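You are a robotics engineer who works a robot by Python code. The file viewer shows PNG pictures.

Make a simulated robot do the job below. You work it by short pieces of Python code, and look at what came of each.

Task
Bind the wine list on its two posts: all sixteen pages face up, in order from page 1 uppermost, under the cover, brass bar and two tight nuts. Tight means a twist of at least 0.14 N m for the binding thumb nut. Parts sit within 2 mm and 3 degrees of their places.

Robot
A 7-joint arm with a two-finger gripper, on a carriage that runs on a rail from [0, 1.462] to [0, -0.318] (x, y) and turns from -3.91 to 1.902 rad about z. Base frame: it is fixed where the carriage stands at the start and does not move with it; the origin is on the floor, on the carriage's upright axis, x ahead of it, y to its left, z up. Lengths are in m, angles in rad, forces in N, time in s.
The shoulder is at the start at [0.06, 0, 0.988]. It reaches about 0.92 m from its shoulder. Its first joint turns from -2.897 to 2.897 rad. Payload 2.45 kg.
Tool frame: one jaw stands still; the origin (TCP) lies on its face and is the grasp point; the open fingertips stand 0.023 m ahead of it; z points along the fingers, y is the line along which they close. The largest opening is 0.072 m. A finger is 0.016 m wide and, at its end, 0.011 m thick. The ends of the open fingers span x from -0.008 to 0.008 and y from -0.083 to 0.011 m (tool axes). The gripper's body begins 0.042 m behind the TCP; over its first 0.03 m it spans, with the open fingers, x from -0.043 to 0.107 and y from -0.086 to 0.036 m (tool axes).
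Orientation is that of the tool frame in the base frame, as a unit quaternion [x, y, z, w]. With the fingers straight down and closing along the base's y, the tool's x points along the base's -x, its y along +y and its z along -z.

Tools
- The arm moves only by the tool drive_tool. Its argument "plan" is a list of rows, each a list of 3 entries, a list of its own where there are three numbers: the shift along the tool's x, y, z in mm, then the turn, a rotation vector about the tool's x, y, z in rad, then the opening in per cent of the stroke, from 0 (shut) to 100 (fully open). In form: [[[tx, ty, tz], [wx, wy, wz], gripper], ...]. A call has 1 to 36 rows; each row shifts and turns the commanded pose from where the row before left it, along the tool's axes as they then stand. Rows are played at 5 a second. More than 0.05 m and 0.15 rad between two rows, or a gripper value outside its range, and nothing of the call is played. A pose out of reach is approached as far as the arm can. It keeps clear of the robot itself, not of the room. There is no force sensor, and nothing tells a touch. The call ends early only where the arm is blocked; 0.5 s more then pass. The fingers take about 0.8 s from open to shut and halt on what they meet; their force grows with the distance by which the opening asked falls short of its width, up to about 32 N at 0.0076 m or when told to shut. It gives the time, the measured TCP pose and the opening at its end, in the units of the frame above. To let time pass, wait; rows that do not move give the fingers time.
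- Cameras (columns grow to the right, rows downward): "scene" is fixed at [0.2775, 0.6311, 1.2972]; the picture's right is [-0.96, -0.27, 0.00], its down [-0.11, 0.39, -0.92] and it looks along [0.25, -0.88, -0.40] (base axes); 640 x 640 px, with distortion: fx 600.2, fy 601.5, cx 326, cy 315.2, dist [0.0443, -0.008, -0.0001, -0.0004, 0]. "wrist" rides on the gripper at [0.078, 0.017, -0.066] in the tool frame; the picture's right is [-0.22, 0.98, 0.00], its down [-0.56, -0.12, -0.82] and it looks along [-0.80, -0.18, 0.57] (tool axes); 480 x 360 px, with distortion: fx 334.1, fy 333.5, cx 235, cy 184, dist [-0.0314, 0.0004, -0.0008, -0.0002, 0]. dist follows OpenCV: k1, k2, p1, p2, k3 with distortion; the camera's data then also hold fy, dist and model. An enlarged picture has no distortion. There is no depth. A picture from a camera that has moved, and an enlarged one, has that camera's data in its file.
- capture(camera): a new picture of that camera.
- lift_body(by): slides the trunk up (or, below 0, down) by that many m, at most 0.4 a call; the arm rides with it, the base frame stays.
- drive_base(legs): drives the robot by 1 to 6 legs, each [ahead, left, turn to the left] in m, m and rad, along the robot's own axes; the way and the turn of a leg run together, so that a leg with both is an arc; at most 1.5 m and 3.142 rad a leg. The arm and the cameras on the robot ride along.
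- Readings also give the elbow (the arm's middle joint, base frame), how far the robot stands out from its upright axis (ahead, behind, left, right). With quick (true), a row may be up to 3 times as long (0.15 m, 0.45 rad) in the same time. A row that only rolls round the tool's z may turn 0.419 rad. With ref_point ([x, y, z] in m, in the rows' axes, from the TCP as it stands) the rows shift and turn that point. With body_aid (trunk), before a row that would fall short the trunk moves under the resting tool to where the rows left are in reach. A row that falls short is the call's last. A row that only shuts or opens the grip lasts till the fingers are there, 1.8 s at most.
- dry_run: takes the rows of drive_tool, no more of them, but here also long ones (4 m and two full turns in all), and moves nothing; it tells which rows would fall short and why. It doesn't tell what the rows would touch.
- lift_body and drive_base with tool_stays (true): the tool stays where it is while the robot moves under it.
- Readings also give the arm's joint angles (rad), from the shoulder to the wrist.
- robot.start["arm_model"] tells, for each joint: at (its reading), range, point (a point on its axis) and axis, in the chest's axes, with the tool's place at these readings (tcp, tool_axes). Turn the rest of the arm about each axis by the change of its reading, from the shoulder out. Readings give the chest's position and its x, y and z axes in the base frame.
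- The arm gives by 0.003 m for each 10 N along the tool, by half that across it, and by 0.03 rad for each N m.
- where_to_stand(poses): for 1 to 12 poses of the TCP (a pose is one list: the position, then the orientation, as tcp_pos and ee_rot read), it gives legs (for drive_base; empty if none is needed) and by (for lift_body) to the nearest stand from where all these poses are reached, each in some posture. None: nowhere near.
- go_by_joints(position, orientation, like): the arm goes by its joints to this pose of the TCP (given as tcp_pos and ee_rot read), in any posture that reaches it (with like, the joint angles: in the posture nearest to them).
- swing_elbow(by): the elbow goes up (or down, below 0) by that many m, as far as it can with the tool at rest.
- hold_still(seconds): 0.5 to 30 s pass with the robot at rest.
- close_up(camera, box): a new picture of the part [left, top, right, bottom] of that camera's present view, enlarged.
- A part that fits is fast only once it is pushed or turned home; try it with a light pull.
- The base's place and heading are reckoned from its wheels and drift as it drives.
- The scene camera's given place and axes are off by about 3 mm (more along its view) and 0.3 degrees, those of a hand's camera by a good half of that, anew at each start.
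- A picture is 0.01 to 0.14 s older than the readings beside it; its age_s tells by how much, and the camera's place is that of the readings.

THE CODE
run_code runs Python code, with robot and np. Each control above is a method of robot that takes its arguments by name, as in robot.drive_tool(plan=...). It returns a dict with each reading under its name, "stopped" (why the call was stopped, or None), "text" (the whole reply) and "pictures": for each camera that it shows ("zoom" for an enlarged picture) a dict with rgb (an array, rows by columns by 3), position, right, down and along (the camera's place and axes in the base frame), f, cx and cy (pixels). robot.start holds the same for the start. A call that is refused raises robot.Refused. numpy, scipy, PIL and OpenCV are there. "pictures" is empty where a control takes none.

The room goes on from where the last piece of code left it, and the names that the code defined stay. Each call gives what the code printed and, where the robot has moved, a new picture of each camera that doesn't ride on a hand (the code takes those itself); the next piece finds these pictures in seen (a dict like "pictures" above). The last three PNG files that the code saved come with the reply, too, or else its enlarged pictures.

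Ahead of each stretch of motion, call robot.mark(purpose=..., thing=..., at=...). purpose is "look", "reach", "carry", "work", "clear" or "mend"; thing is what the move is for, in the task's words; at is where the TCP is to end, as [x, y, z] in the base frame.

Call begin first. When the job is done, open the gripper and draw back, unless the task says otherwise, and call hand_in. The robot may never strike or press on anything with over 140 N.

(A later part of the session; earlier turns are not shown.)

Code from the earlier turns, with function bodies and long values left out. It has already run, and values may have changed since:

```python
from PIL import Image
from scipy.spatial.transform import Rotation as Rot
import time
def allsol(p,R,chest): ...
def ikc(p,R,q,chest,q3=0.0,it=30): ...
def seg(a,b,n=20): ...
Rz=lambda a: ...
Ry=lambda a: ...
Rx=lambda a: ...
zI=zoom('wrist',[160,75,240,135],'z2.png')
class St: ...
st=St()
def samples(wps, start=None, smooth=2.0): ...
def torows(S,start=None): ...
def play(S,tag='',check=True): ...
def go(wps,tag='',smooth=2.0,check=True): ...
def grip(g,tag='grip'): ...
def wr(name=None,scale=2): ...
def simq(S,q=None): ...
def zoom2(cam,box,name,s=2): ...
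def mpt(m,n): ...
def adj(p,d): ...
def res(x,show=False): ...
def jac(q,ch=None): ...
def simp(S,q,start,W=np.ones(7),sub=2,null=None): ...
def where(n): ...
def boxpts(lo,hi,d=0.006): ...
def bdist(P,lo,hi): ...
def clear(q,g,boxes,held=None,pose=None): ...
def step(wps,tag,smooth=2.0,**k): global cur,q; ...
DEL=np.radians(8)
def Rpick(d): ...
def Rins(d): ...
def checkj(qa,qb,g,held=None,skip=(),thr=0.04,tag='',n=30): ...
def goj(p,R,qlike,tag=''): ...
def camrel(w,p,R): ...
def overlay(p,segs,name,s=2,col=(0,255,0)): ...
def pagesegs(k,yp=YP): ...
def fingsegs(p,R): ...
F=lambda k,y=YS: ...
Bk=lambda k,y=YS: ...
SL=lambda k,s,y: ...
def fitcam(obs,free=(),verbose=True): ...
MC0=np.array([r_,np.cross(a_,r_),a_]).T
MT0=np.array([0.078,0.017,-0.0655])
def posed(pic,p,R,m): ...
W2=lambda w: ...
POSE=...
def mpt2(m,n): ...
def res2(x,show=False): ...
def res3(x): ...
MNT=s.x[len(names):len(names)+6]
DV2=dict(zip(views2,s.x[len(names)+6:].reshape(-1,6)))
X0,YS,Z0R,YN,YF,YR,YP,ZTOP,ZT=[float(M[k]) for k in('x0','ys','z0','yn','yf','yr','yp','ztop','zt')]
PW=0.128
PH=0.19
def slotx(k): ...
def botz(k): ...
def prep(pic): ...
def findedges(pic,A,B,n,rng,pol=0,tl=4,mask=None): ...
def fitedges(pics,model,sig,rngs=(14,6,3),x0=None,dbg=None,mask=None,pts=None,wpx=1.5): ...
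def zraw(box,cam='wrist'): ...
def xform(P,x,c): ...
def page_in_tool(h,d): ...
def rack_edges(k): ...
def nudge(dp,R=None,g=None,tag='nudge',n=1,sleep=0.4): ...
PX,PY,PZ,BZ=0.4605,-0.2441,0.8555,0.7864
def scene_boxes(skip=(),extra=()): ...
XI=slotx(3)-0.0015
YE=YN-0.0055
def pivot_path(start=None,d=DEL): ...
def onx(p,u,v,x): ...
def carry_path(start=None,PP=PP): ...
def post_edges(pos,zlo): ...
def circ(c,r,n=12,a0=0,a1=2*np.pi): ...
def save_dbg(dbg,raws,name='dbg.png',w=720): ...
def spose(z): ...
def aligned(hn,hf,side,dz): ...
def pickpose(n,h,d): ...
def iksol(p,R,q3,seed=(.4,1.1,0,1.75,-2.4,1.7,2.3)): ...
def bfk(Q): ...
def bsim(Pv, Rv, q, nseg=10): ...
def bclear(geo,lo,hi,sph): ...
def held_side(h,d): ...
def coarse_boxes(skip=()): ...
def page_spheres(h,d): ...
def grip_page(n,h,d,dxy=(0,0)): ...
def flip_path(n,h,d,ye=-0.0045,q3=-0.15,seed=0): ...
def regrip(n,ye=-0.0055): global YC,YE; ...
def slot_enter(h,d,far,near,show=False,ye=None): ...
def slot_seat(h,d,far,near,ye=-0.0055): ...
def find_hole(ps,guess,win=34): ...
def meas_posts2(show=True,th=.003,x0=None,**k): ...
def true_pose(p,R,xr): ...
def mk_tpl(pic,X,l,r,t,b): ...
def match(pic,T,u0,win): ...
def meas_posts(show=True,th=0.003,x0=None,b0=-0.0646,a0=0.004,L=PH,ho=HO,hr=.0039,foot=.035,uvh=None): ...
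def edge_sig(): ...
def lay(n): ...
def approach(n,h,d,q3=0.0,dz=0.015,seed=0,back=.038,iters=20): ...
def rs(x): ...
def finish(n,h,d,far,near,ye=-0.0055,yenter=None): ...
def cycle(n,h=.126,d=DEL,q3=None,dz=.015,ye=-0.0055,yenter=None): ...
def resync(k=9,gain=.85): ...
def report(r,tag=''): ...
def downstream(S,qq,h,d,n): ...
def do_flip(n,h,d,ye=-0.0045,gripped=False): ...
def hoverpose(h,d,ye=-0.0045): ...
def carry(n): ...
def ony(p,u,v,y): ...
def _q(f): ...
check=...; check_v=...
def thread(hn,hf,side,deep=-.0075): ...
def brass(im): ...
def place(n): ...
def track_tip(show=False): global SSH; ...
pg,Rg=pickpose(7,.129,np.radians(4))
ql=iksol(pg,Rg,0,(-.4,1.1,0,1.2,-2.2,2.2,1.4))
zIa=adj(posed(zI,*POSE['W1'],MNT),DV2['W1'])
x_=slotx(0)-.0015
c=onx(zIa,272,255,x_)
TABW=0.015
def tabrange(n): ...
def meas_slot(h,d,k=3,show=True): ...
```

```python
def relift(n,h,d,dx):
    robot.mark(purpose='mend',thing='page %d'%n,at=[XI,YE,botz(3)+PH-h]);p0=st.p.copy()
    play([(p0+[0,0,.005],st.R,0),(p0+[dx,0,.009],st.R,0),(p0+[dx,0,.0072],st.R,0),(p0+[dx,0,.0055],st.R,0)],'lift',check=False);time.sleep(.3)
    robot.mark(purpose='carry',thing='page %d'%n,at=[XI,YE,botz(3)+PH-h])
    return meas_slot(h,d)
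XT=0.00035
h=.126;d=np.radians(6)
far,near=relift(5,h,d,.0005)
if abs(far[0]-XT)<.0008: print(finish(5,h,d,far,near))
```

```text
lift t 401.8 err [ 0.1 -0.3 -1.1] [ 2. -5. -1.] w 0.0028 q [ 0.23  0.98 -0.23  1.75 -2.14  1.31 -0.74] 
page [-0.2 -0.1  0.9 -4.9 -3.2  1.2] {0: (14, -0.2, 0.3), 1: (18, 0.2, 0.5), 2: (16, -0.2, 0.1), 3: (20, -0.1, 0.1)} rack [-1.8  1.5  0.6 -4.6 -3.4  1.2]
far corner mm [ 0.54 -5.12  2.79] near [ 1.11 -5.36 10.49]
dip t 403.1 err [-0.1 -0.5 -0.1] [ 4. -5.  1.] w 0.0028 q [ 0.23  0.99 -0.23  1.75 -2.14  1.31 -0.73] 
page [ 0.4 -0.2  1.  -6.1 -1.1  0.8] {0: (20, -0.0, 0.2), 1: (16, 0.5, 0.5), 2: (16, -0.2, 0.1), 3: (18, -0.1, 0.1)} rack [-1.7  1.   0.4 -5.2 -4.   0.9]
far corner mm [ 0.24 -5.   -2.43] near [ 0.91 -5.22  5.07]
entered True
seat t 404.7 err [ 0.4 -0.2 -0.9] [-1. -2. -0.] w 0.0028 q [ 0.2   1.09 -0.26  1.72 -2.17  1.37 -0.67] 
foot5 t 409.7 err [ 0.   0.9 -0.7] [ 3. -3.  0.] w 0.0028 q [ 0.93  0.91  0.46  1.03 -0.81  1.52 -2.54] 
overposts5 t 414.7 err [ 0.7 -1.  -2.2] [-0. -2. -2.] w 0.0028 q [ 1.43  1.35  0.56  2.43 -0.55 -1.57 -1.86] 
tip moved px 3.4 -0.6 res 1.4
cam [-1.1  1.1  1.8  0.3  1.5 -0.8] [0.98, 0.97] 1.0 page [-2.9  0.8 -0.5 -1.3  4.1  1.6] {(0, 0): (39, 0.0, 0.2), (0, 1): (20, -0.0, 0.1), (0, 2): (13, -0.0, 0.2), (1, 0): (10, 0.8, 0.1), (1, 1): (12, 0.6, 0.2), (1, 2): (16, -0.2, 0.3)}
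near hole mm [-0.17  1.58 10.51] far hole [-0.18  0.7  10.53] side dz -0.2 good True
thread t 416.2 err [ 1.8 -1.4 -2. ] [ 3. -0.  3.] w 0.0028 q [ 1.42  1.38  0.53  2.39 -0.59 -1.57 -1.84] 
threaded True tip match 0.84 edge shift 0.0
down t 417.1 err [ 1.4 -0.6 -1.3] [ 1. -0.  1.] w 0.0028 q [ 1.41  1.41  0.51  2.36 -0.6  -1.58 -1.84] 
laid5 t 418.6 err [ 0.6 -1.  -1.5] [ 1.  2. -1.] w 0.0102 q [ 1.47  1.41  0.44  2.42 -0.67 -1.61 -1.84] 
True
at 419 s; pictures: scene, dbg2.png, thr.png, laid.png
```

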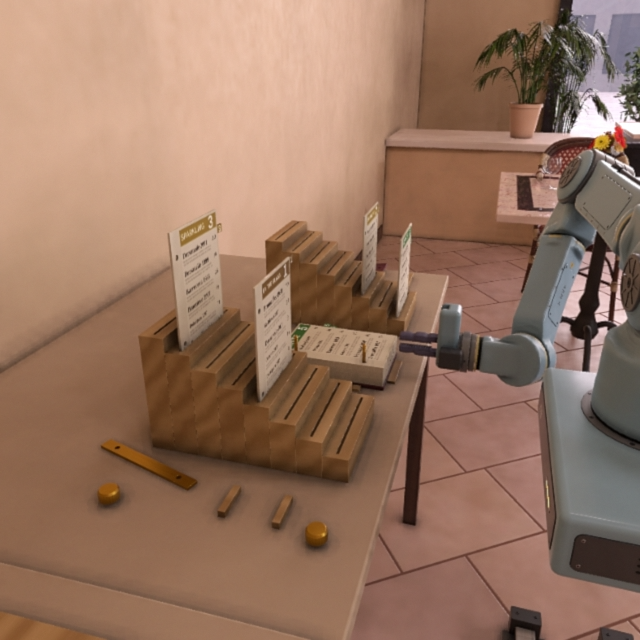

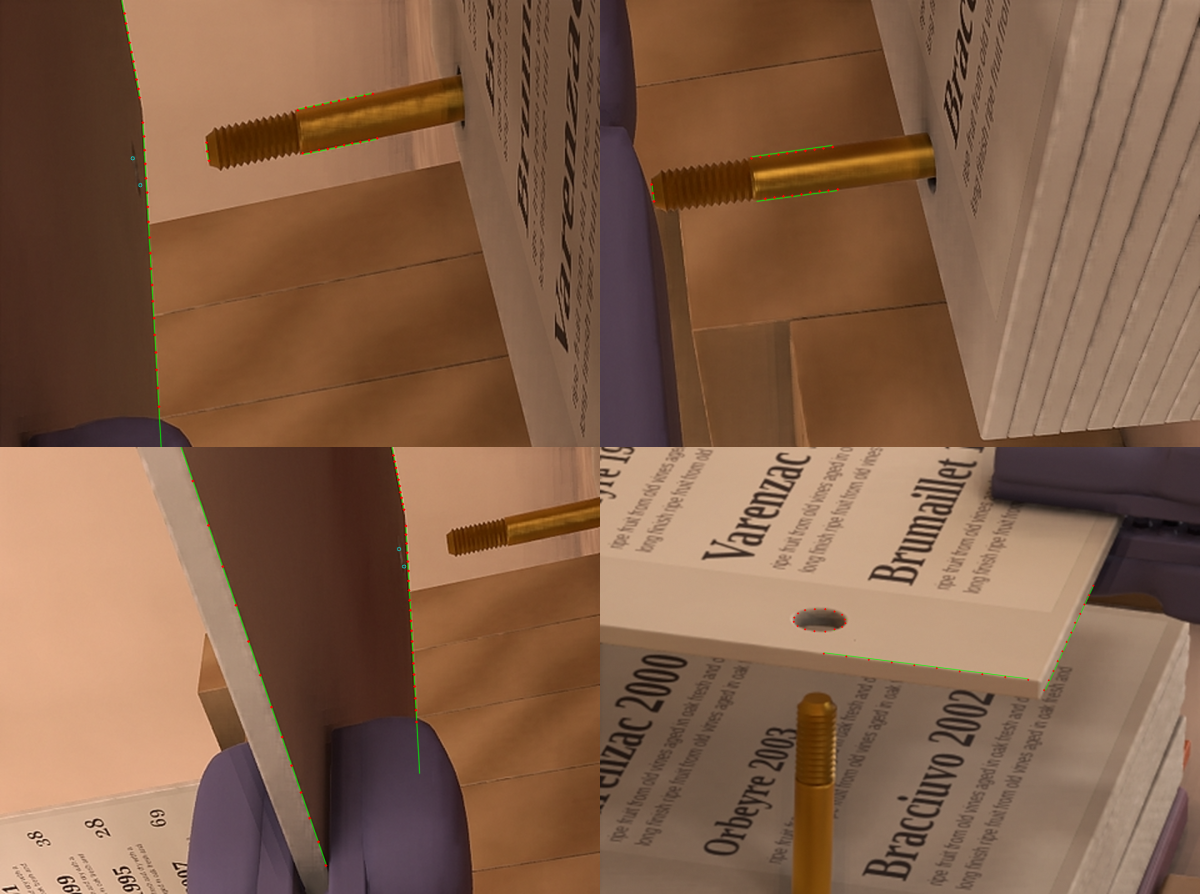

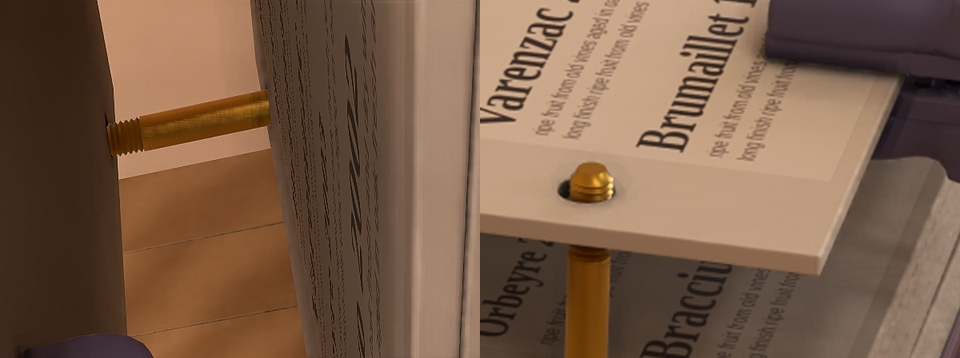

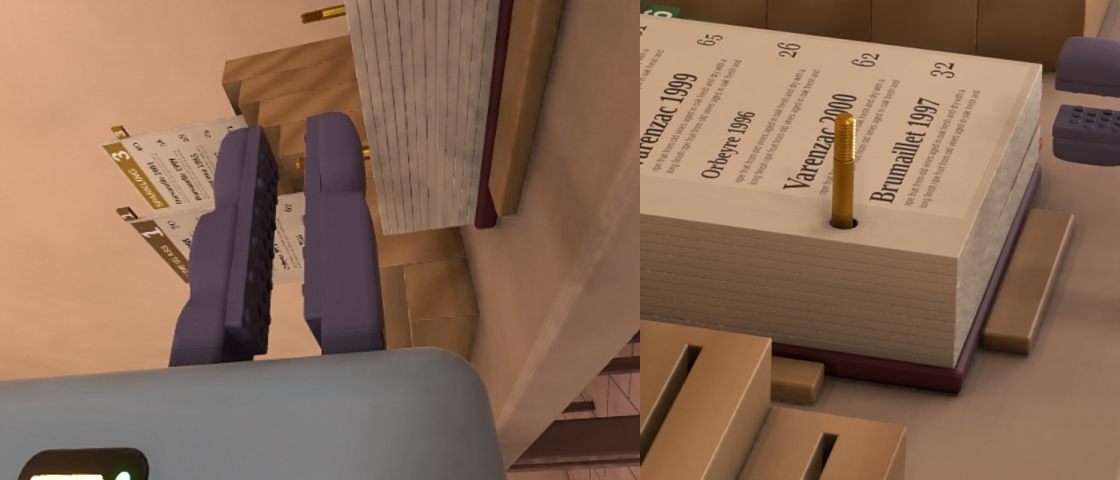

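```python
cc=MT0-0.013*MC0[:,2]
CAMB=np.r_[boxpts([-.0155]*3,[.0155]*3,.004)@MC0.T+cc,boxpts([.04,.002,-.088],[.075,.022,-.072],.005)]
print(CAMB.min(0),CAMB.max(0))
_sb=scene_boxes
def scene_boxes(skip=(),extra=()):
    nm,lo,hi=_sb(skip,extra);i=nm.index('stack');lo[i,1]=-0.3635;hi[i,1]=-0.2325
    L=[];H=[]
    for m in range(1,17):
        z=BZ+.003*(17-m)
        if z<st.stack+.001:
            t0,t1=tabrange(m);L.append([.6155-t1-.002,-.379,ZT]);H.append([.6155-t0+.002,-.36,z]);nm.append('tab%d'%m)
    return nm,np.r_[lo,L],np.r_[hi,H]
def grip_page(n,h,d,dxy=(0,0)):
    pg,Rg=pickpose(n,h,d);pg=pg+[dxy[0],dxy[1],0]
    S=samples([(pg+([.005,.006,.002] if n not in(4,2) else [.005,.002,.014]),Rg,28,.025),(pg+[.0003,0,0],Rg,20,.008)],smooth=1.5)
    check_v(S,skip=(n,),thr=.012,tag='in');assert min(v[0] for v in st.worst.values())>.003
    r=play(S+[(S[-1][0],S[-1][1],0)],'grip%d'%n)
    assert 0.002<r['gripper_width']<0.004
def slot_seat(h,d,far,near,ye=-0.0055):
    tilt=np.arctan2(near[2]-far[2],PW);p0=st.p.copy();dx=XT-(near[0]+far[0])/2
    zend=max(p0[2]-.0285-near[2],0.906)
    S=samples([(p0+[dx,0,-.010],st.R,0,.005),([p0[0]+dx,p0[1]+ye-near[1]+(PH-h)*tilt,zend],Rx(-tilt)@st.R,0,.008)],smooth=1.0)
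    check(S,thr=.008,tag='seat');assert min(v[0] for v in st.worst.values())>.002
    play(S,'seat')
def slot_enter(h,d,far,near,show=False,ye=None):
    for tr in range(3):
        dx=XT-far[0];dy=0 if ye is None else ye-near[1]
        if (abs(dx)>0.0007 or abs(dy)>.0015) and tr<2 and far[2]>0.0032:
            p1=st.p+[dx,dy,0];dz=max(0.0025,far[2]*.4)-far[2]
            play([(p1+[0,0,dz*.6],st.R,0),(p1+[0,0,dz],st.R,0)],'shift',check=False);time.sleep(.3)
            far,near=meas_slot(h,d,show=show);continue
        if dx<0:dx*=.6
        xp0=st.xp_last.copy();p1=st.p+[dx,dy,0];R1=st.R;z=far[2]
        zs=[z*.55,z*.15,-.0015,-.0035] if z>.002 else [z*.4,-.0013,-.0035]
        play([(p1+[0,0,a-z],R1,0) for a in zs],'dip',check=False);time.sleep(.3)
        st.xp=xp0;far,near=meas_slot(h,d,show=True)
        ok=far[2]<-.0015 and abs(st.xp_last[4]-xp0[4])<.012 and abs(far[0]-XT)<.0009
        print('entered',ok);return ok,far,near
h=.14;d=np.radians(4)
pg,Rg=pickpose(4,h,d);ql=iksol(pg,Rg,0);print(ql.round(2),{k:(round(v[0]*1000),v[1]) for k,v in clear(ql,20,scene_boxes((4,))).items()})
```

```text
[ 0.04   -0.0005 -0.0945] [ 0.1128  0.0392 -0.0514]
[ 0.46  1.03  0.    2.05 -2.68  1.97  2.44] {'fix': (55, 'p2'), 'mov': (83, 'p2'), 'body': (52, 'p2'), 'cam': (7, 'stack'), 'ring': (56, 'stack'), 'upper': (211, 'p1'), 'elbow': (194, 'p1'), 'fore': (12, 'post0'), 'wrist': (7, 'post0')}
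at 419 s; pictures: none, as the robot has not moved
```

```python
st.n=4;st.xp=np.array([0,0,.0008,-.005,-.002,.001])
resync(gain=.5);print(cycle(4,h=h,d=d,q3=-.08,dz=.042))
```

```text
resync [ 0.5 -0.4 -1.1] [ 0.6 -2.7 -0.2]
prepick4 t 425.5 err [-1.2 -0.7  0.3] [-5.  1.  3.] w 0.02 q [ 0.28  0.92 -0.11  2.13 -2.51  1.86  2.49] 
in 6 rows q [ 0.35  1.04 -0.13  2.05 -2.57  1.83  2.55] lim j5 0.30 |j6|min 1.83 vmax 0.03 {'cam': (7, 'stack', 5), 'fore': (12, 'post0', 5), 'wrist': (7, 'post0', 5)}
grip4 t 427.6 err [ 0.6  0.9 -0.3] [4. 2. 2.] w 0.0034 q [ 0.35  1.03 -0.13  2.05 -2.56  1.82  2.56] 
hover4 t 435.2 err [0.3 1.1 0.9] [2. 2. 4.] w 0.0029 q [ 0.2   1.02 -0.26  1.74 -2.15  1.33 -0.71] 
page [-0.5  0.3 -0.1 -3.2 -1.7  3.1] {0: (14, -0.2, 0.2), 1: (16, -0.1, 0.1), 2: (17, 0.1, 0.0), 3: (14, 0.0, 0.0)} rack [-1.7  1.  -0.1 -5.  -5.3 -3.6]
far corner mm [ 0.76 -3.76  6.7 ] near [ 0.52 -3.98 14.27]
dip t 436.3 err [ 0.8 -1.6  0.2] [3. 1. 3.] w 0.0029 q [ 0.2   1.04 -0.26  1.74 -2.15  1.33 -0.69] 
page [ 0.   0.2  0.2 -3.7 -0.4  3.6] {0: (17, -0.0, 0.2), 1: (18, -0.0, 0.1), 2: (16, 0.1, 0.0), 3: (12, -0.0, 0.0)} rack [-1.4  2.2 -0.4 -6.1 -6.4 -3.6]
far corner mm [ 0.3  -5.32 -2.69] near [ 0.13 -5.54  4.84]
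entered True
seat t 437.7 err [0.7 0.8 1.1] [ 1. -2.  4.] w 0.0029 q [ 0.17  1.12 -0.29  1.71 -2.17  1.39 -0.65] 
foot4 t 442.6 err [-0.4  1.  -0.4] [ 3. -3.  1.] w 0.0029 q [ 0.92  0.9   0.42  1.03 -0.78  1.51 -2.56] 
overposts4 t 447.5 err [-2.2 -0.7 -1. ] [ 1. -1.  5.] w 0.0029 q [ 1.46  1.38  0.58  2.43 -0.58 -1.52 -1.9 ] 
tip moved px 3.2 -1.1 res 2.4
cam [ 0.3  0.1  0.9  0.1  2.  -1.7] [0.98, 0.97] 1.0 page [-4.4  0.8  0.2 -1.2  2.6  0.5] {(0, 0): (38, -0.0, 0.2), (0, 1): (22, -0.0, 0.1), (0, 2): (13, -0.0, 0.2), (1, 0): (10, 0.8, 0.1), (1, 1): (12, 0.5, 0.2), (1, 2): (16, -0.3, 0.4)}
near hole mm [-1.04  4.17 11.36] far hole [-1.04  3.57 11.46] side dz -0.0 good True
check needed
False
at 448 s; pictures: scene, dbg.png, dbg2.png
```

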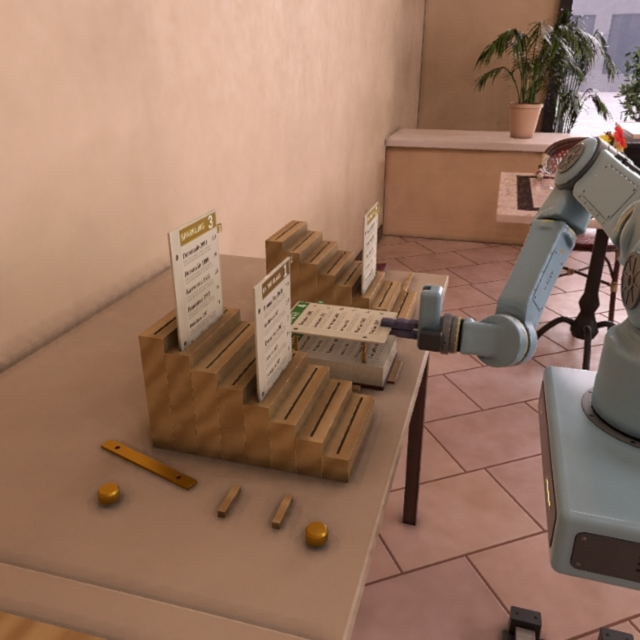

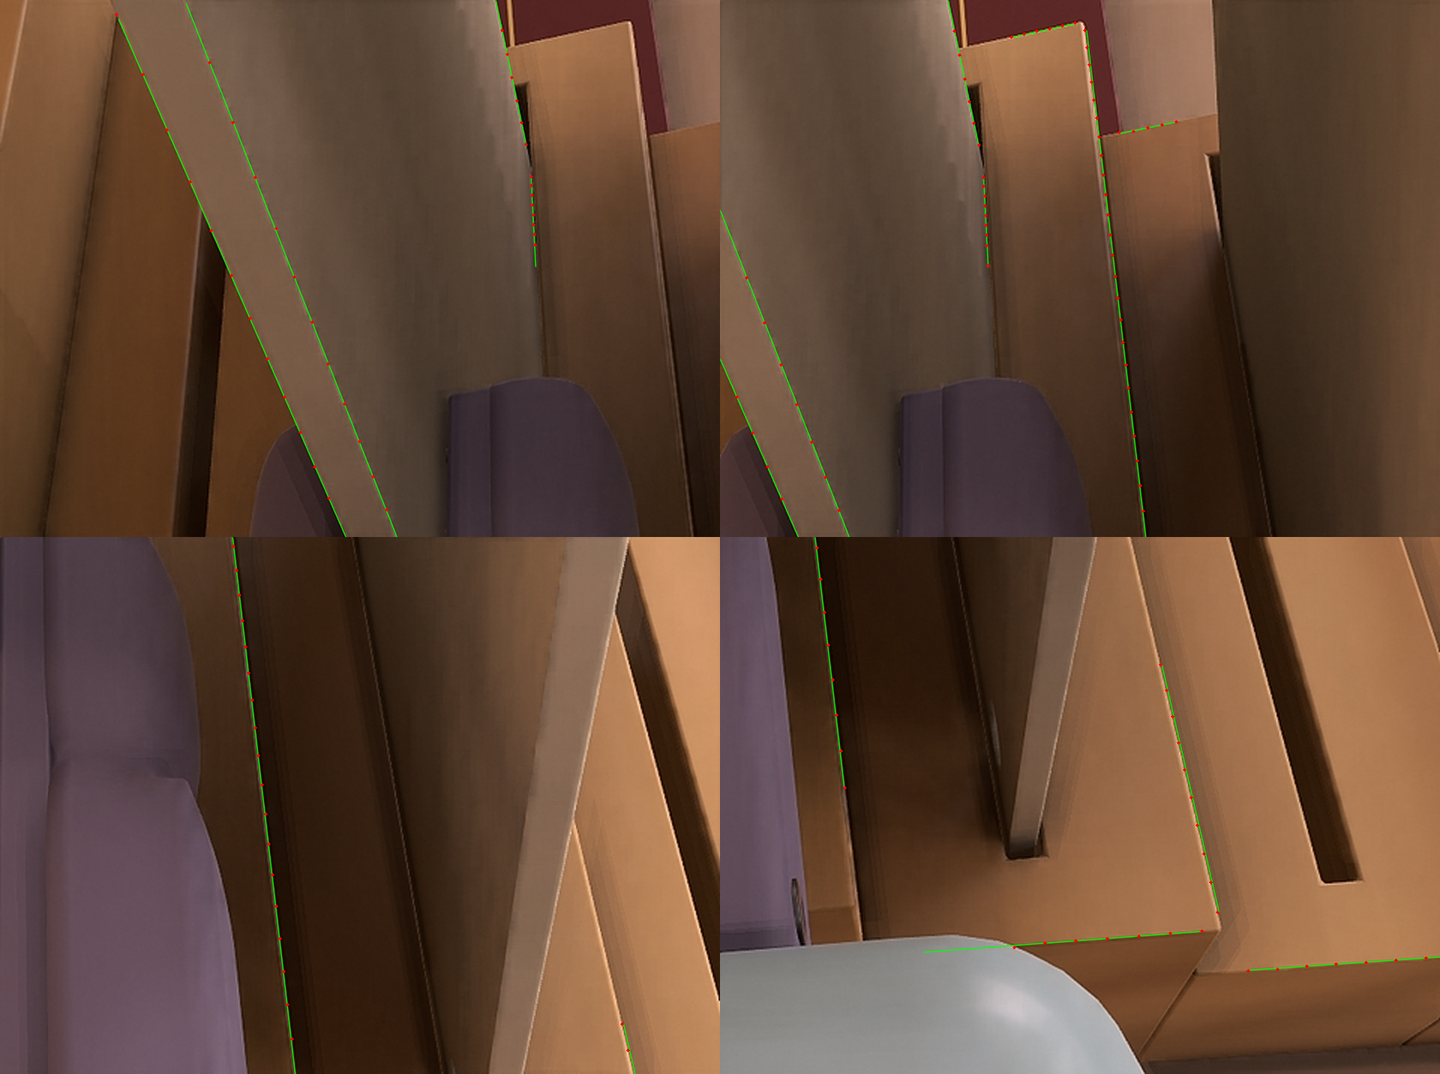

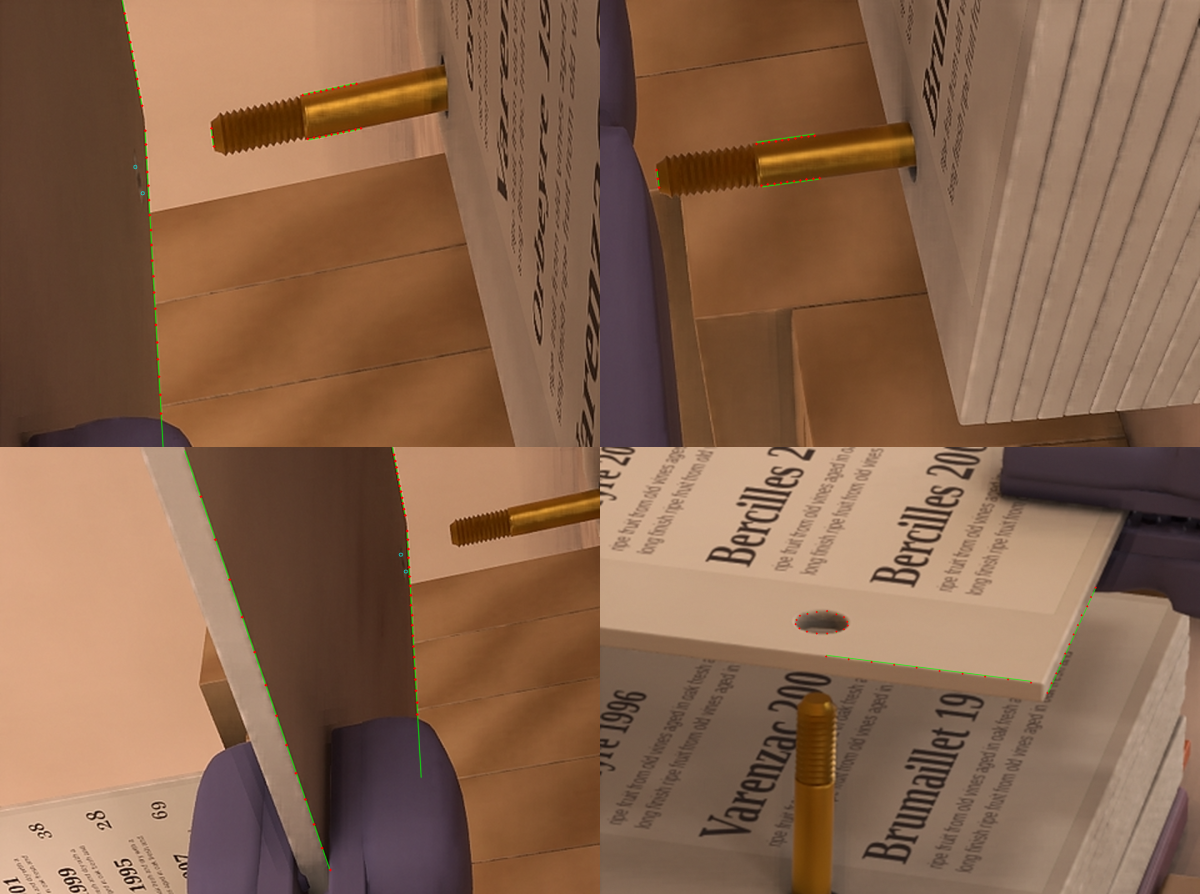

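```python
def place(n):
    track_tip();hn,hf,side=meas_posts();b=np.array([.0001,0,0]);hn,hf=hn-b,hf-b
    if st.good and .0028<np.abs(np.r_[hn[:2],hf[:2]]).max()<.007:
        p1,R1=aligned(hn,hf,side,0.007);play(samples([(p1,R1,0,.004)],smooth=1.0),'align',check=False);time.sleep(.3)
        hn,hf,side=meas_posts(x0=st.xpage);hn,hf=hn-b,hf-b
    if not st.good or np.abs(np.r_[hn[:2],hf[:2]]).max()>.003: print('check needed');st.h=(hn,hf,side);return False
    if not thread(hn,hf,side): return False
    lay(n);return True
print(place(4))
```

```text
tip moved px 3.3 -1.1 res 2.7
cam [ 0.3  0.1  0.9  0.1  2.  -1.7] [0.98, 0.97] 1.0 page [-4.4  0.8  0.2 -1.3  2.6  0.5] {(0, 0): (38, -0.0, 0.2), (0, 1): (22, -0.0, 0.1), (0, 2): (13, -0.0, 0.2), (1, 0): (10, 0.8, 0.1), (1, 1): (12, 0.5, 0.2), (1, 2): (16, -0.3, 0.4)}
near hole mm [-1.04  4.17 11.37] far hole [-1.04  3.58 11.46] side dz -0.0 good True
align t 448.5 err [ 0.1 -0.3 -0.6] [ 3. -2.  0.] w 0.0029 q [ 1.46  1.38  0.58  2.41 -0.6  -1.51 -1.89] 
cam [-0.4  1.   0.8  0.2 -0.4 -0.1] [0.95, 0.94] 0.99 page [-5.9  0.8 -0.2 -1.5  8.7  3.4] {(0, 0): (38, -0.1, 0.2), (0, 1): (22, -0.1, 0.1), (0, 2): (14, -0.0, 0.4), (1, 0): (10, 1.0, 0.1), (1, 1): (12, 0.6, 0.2), (1, 2): (16, -0.3, 0.3)}
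near hole mm [0.85 0.23 7.08] far hole [ 0.85 -0.69  6.76] side dz -0.3 good True
thread t 450.2 err [-0.4 -0.   0.3] [ 5. -0. -1.] w 0.0029 q [ 1.45  1.41  0.56  2.38 -0.63 -1.51 -1.88] 
threaded True tip match 0.82 edge shift 0.0
down t 451.0 err [-0.3  0.3  1.2] [ 6. -9.  0.] w 0.0036 q [ 1.45  1.43  0.55  2.36 -0.65 -1.52 -1.87] 
laid4 t 452.3 err [-0.2 -1.  -1.2] [-3. -2. -3.] w 0.01 q [ 1.51  1.43  0.48  2.41 -0.71 -1.55 -1.88] 
True
at 452 s; pictures: scene, dbg2.png, thr.png, laid.png
```

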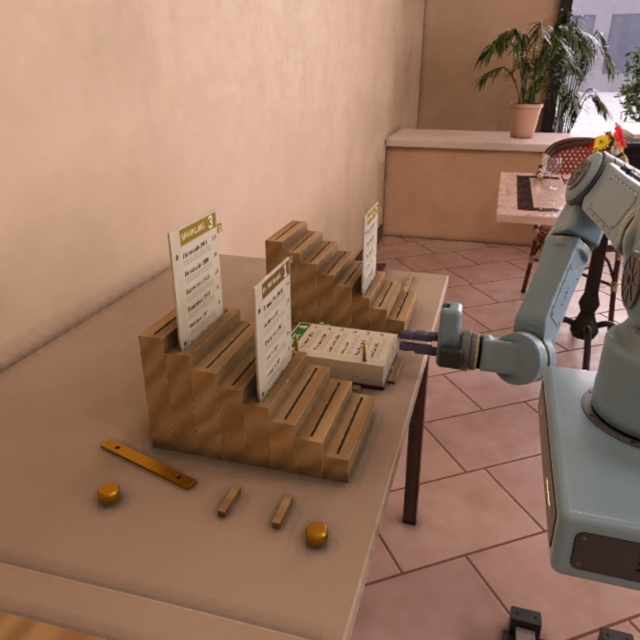

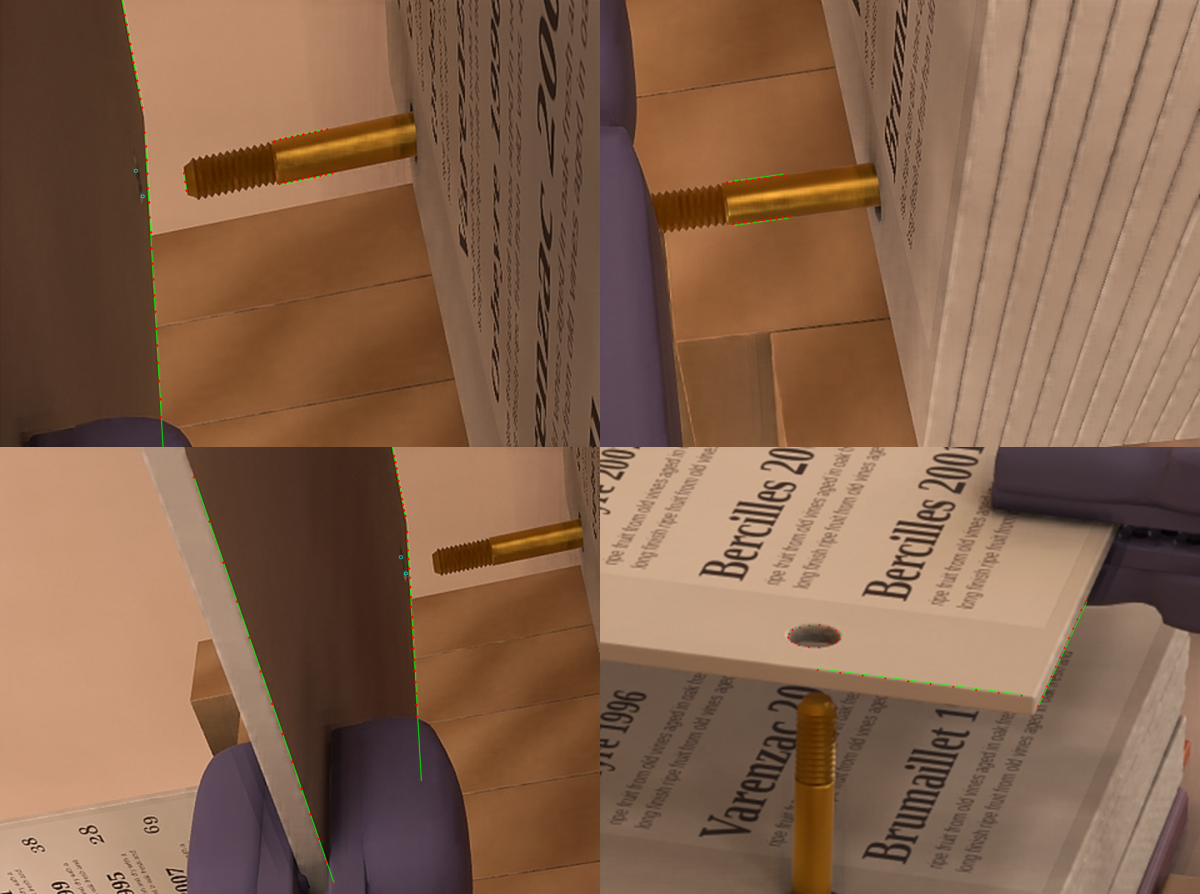

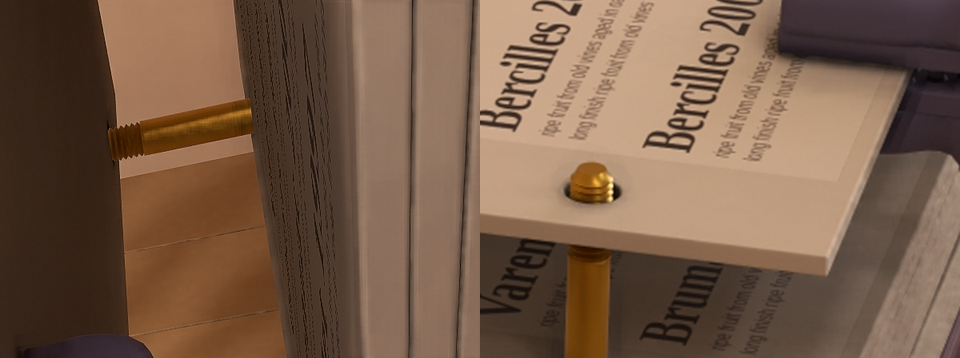

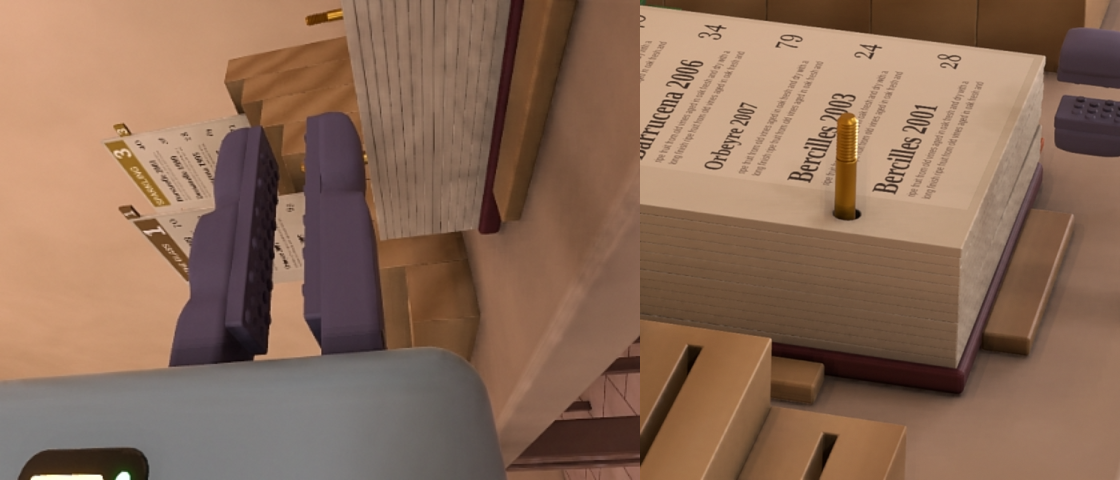

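```python
YT=-0.0023
def seat_tab(h,d,far,near):
    tilt=np.arctan2(near[2]-far[2],PW);p0=st.p.copy();dx=XT-(near[0]+far[0])/2
    S=samples([(p0+[dx,YT-near[1]+(PH-h)*tilt,-.0045-near[2]],Rx(-tilt)@st.R,0,.003,.02)],smooth=1.0)
    r=play(S,'level',check=False);time.sleep(.3);st.xp=st.xp_last
    far,near=meas_slot(h,d)
    if near[2]>-.002 or far[2]>-.002 or abs(near[1]-YT)>.002: st.fn=(far,near);print('level check');return False
    p0=st.p.copy();dy=YT-near[1]
    S=samples([(p0+[0,dy,-.004],None,0,.004),(p0+[0,dy,-.0280-near[2]],None,0,.007)],smooth=1.0)
    r=play(S,'seat',check=False);time.sleep(.2)
    er=Rot.from_matrix(Rot.from_quat(r['ee_rot']).as_matrix()@st.R.T).as_rotvec()
    zoom2('wrist',[190,0,350,120],'seat.png')
    return abs(er[0])<.012 and r['tcp_pos'][2]-st.p[2]<.003
def cycle_tab(n,h=.126,d=DEL,q3=0.,dz=.015):
    st.n=n;st.xp=np.array([0,0,.0008,-.005,-.002,.001])
    S,pg=approach(n,h,d,q3=q3,dz=dz,iters=14)
    robot.mark(purpose='reach',thing='page %d'%n,at=[float(a) for a in pg])
    play(S,'prepick%d'%n)
    return do_flip(n,h,d,YT)
h=.126;d=DEL;resync(gain=.5)
far,near=cycle_tab(3,q3=-.22)
ok=False
if abs(far[0])<.003 and .002<far[2]<.012: ok,far,near=slot_enter(h,d,far,near,ye=YT)
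if ok: ok=seat_tab(h,d,far,near)
print(ok)
```

```text
resync [-0.2 -0.1  0. ] [ 2.3 -1.9  1.7]
prepick3 t 459.0 err [ 0.9 -1.  -0.9] [ 4.  4. -0.] w 0.0205 q [-0.57  1.2  -0.24  1.   -2.2   2.48  1.18] 
in 4 rows q [-0.5   1.15 -0.16  1.14 -2.21  2.43  1.34] lim j6 0.39 |j6|min 2.43 vmax 0.07 {}
grip3 t 460.7 err [-0.2  1.1 -1.6] [ 2. -1.  3.] w 0.0027 q [-0.49  1.15 -0.14  1.14 -2.24  2.45  1.33] 
hover3 t 468.0 err [-0.5 -0.3 -0.7] [-7. -3.  1.] w 0.0027 q [ 0.27  0.95 -0.16  1.76 -2.16  1.34 -0.78] 
page [-0.4 -0.   1.4 -5.  -5.8  1.2] {0: (16, -0.0, 0.1), 1: (19, 0.0, 0.3), 2: (16, -0.1, 0.0), 3: (10, -0.0, 0.1)} rack [-1.2  1.4 -0.7 -0.9 -3.7 -0.8]
far corner mm [-0.02 -3.34  7.2 ] near [ 0.3  -3.56 14.75]
dip t 469.1 err [ 0.6 -0.8 -0.6] [-4. -2.  2.] w 0.0027 q [ 0.29  0.97 -0.13  1.75 -2.18  1.36 -0.77] 
page [-0.3  0.   1.4 -4.9 -4.7  0.9] {0: (20, 0.0, 0.2), 1: (19, 0.1, 0.2), 2: (16, -0.1, 0.0), 3: (12, 0.0, 0.0)} rack [-1.4  1.9 -0.2 -1.1 -3.4 -0.3]
far corner mm [ 0.5  -2.64 -3.83] near [ 0.87 -2.86  3.61]
entered True
level t 470.4 err [ 0.4 -0.9 -0.9] [-1. -1. -1.] w 0.0027 q [ 0.26  1.01 -0.16  1.75 -2.2   1.41 -0.74] 
page [-0.7  0.1  1.2 -4.3 -5.5  0.2] {0: (17, 0.0, 0.1), 1: (19, 0.1, 0.1), 2: (16, -0.1, 0.0), 3: (12, 0.0, 0.1)} rack [-1.7  1.6  0.3 -5.1 -4.8 -0.8]
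far corner mm [ 0.38 -1.47 -6.01] near [ 0.57 -1.48 -5.38]
seat t 471.8 err [ 1.6 -1.6 -0.7] [-1. -1. -1.] w 0.0027 q [ 0.26  1.06 -0.17  1.73 -2.21  1.42 -0.71] 
True
at 472 s; pictures: scene, dbg.png, seat.png
```

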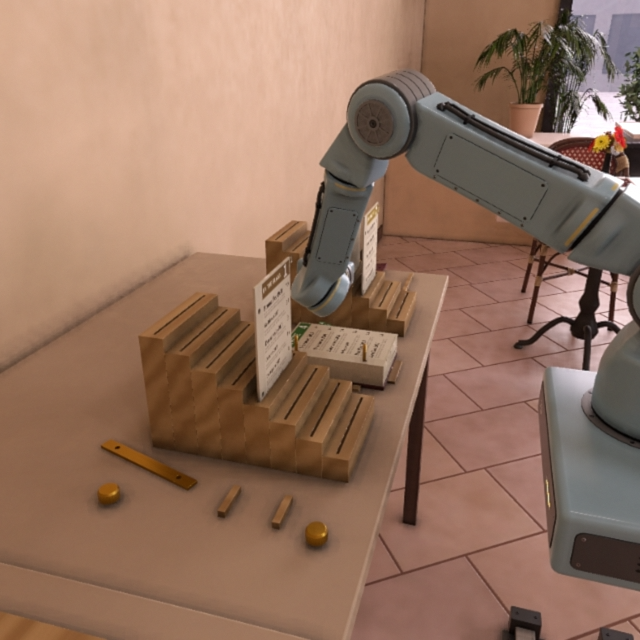

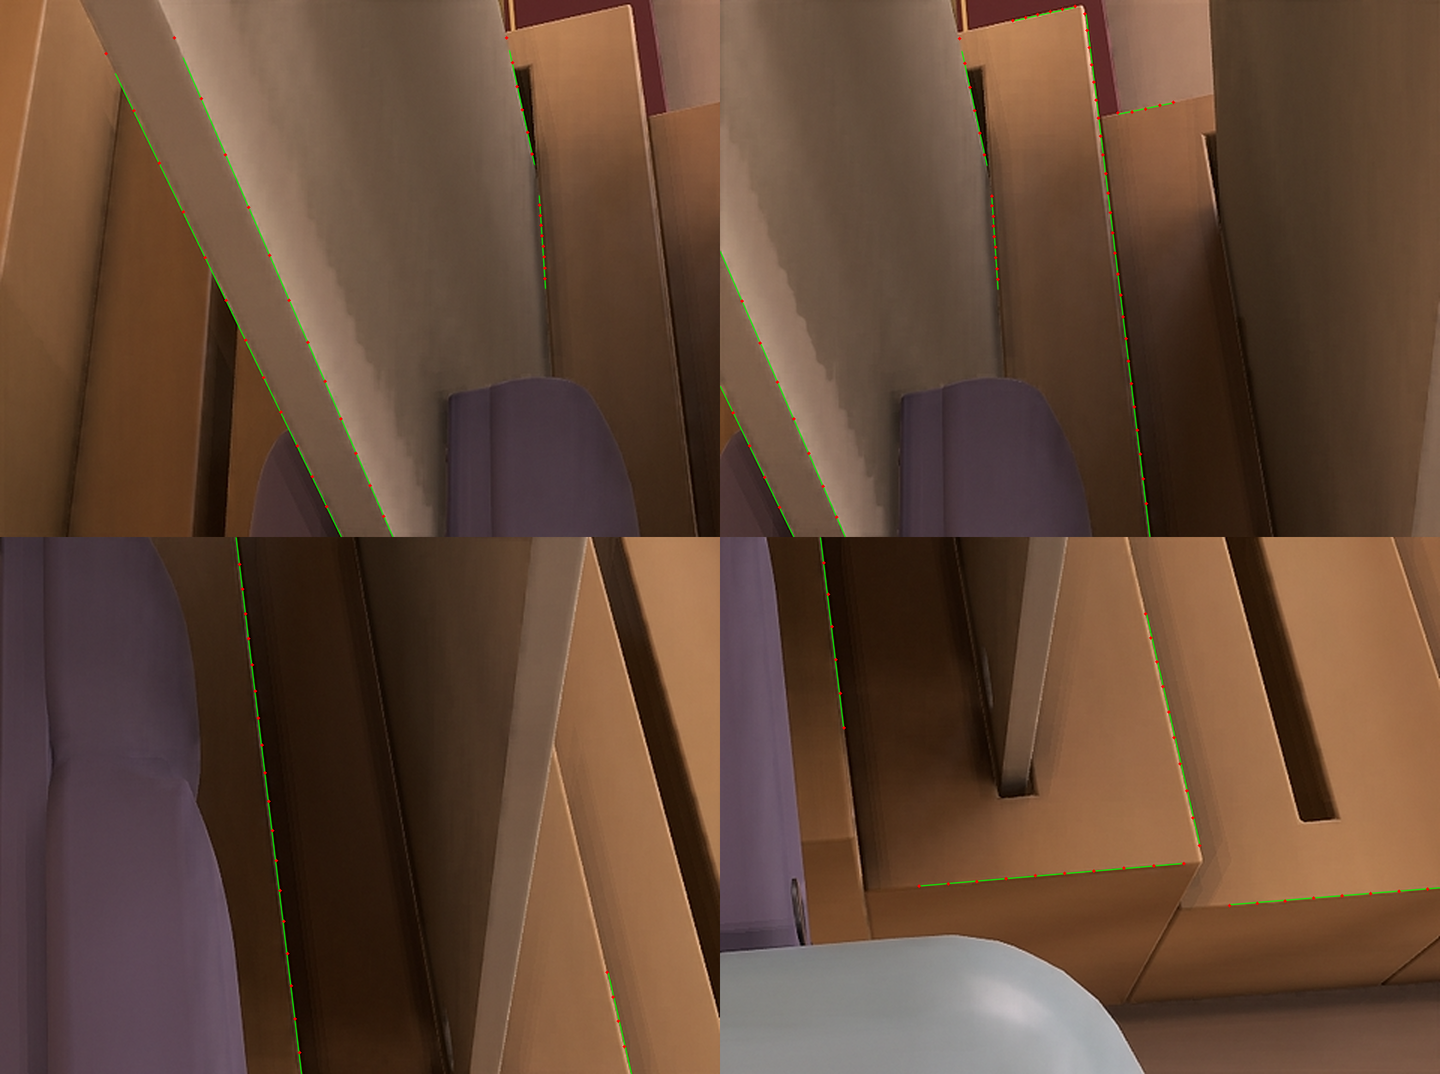

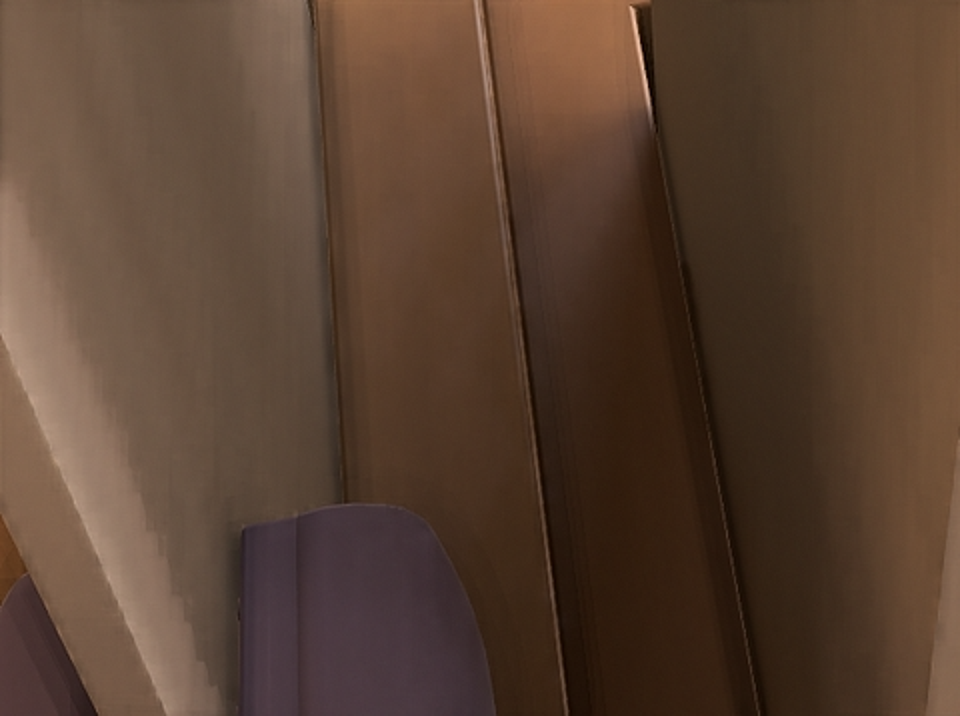

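```python
st.px=0.4208
regrip(3,YT+.001);carry(3);print(place(3))
```

```text
foot3 t 476.8 err [ 0.3 -0.  -0.4] [-4.  1.  0.] w 0.0027 q [ 0.94  0.91  0.49  1.04 -0.84  1.52 -2.52] 
overposts3 t 481.6 err [-0.2 -0.9 -1.7] [-4.  2.  2.] w 0.0027 q [ 1.39  1.33  0.52  2.43 -0.54 -1.62 -1.81] 
tip moved px 7.9 -0.4 res 3.0
cam [-0.7  1.5  3.   0.5  1.   0.8] [0.98, 0.98] 0.99 page [-0.7  0.7 -0.2 -1.1  0.6 -0.8] {(0, 0): (40, 0.0, 0.2), (0, 1): (18, -0.0, 0.1), (0, 2): (12, 0.1, 0.3), (1, 0): (10, 0.7, 0.1), (1, 1): (11, 0.5, 0.2), (1, 2): (16, -0.1, 0.3)}
near hole mm [ 0.09 -1.01  9.26] far hole [ 0.09 -1.65  9.25] side dz 0.1 good True
thread t 483.1 err [ 0.1 -1.2 -0.5] [-3.  2.  7.] w 0.0027 q [ 1.38  1.37  0.49  2.39 -0.56 -1.63 -1.81] 
threaded False tip match 0.66 edge shift -1.0
False
at 483 s; pictures: scene, dbg2.png, thr.png
```

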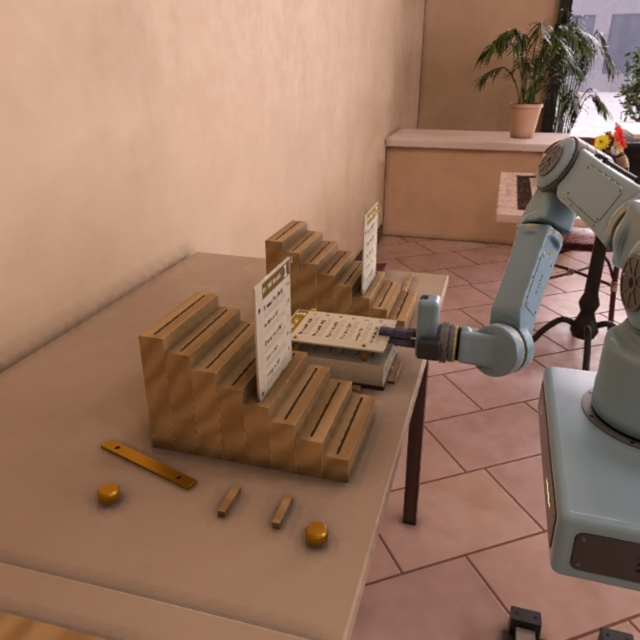

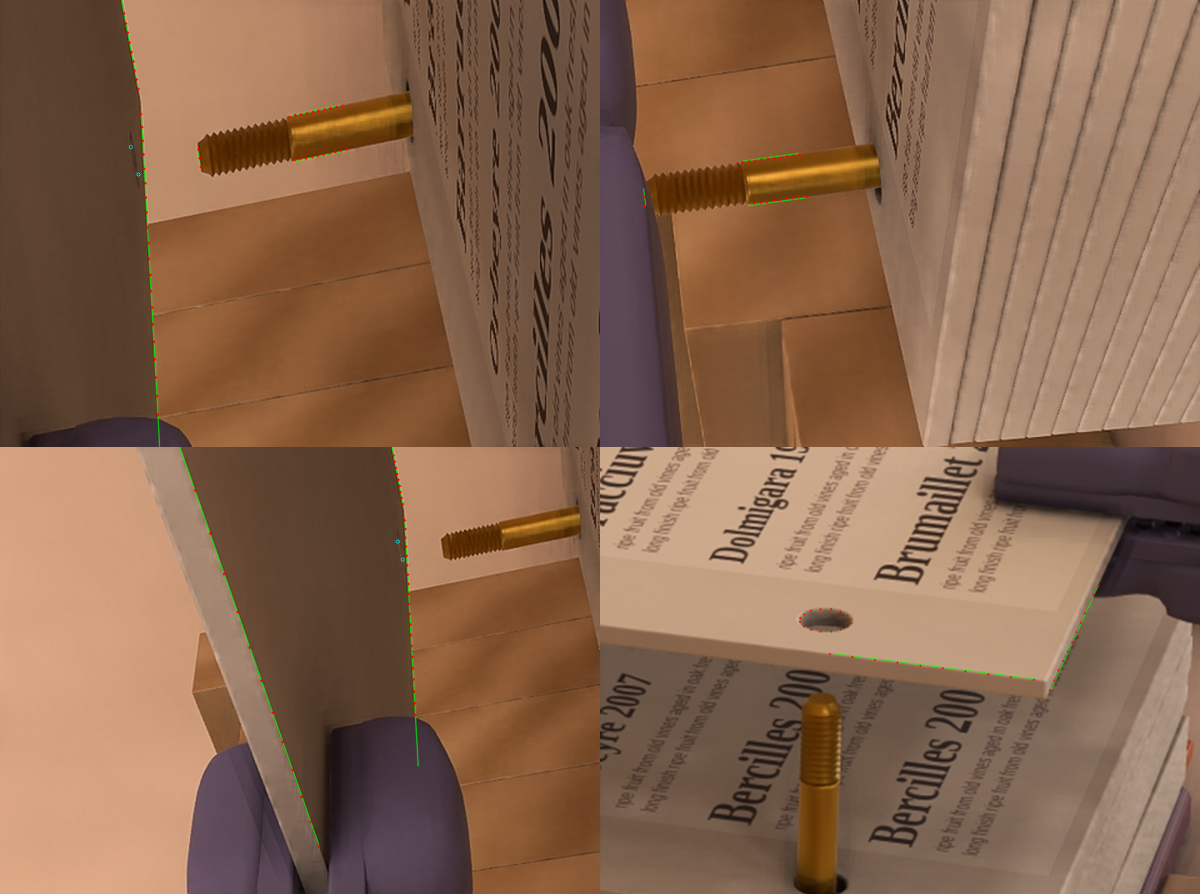

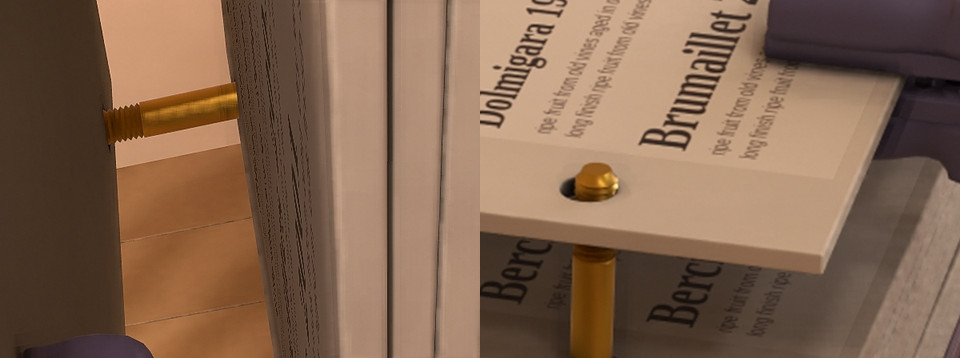

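```python
lay(3)
print(st.p, st.g, st.stack)
import inspect
```

```text
down t 483.8 err [-0.2 -1.2 -3.4] [-4.  5.  4.] w 0.0027 q [ 1.39  1.4   0.49  2.38 -0.58 -1.61 -1.82] 
laid3 t 485.5 err [-0.4  0.9 -1.6] [-5.  0.  3.] w 0.0101 q [ 1.44  1.4   0.43  2.43 -0.65 -1.66 -1.83] 
[ 0.3851 -0.2974  0.8449] 14.0 0.8284
at 485 s; pictures: scene, laid.png
```

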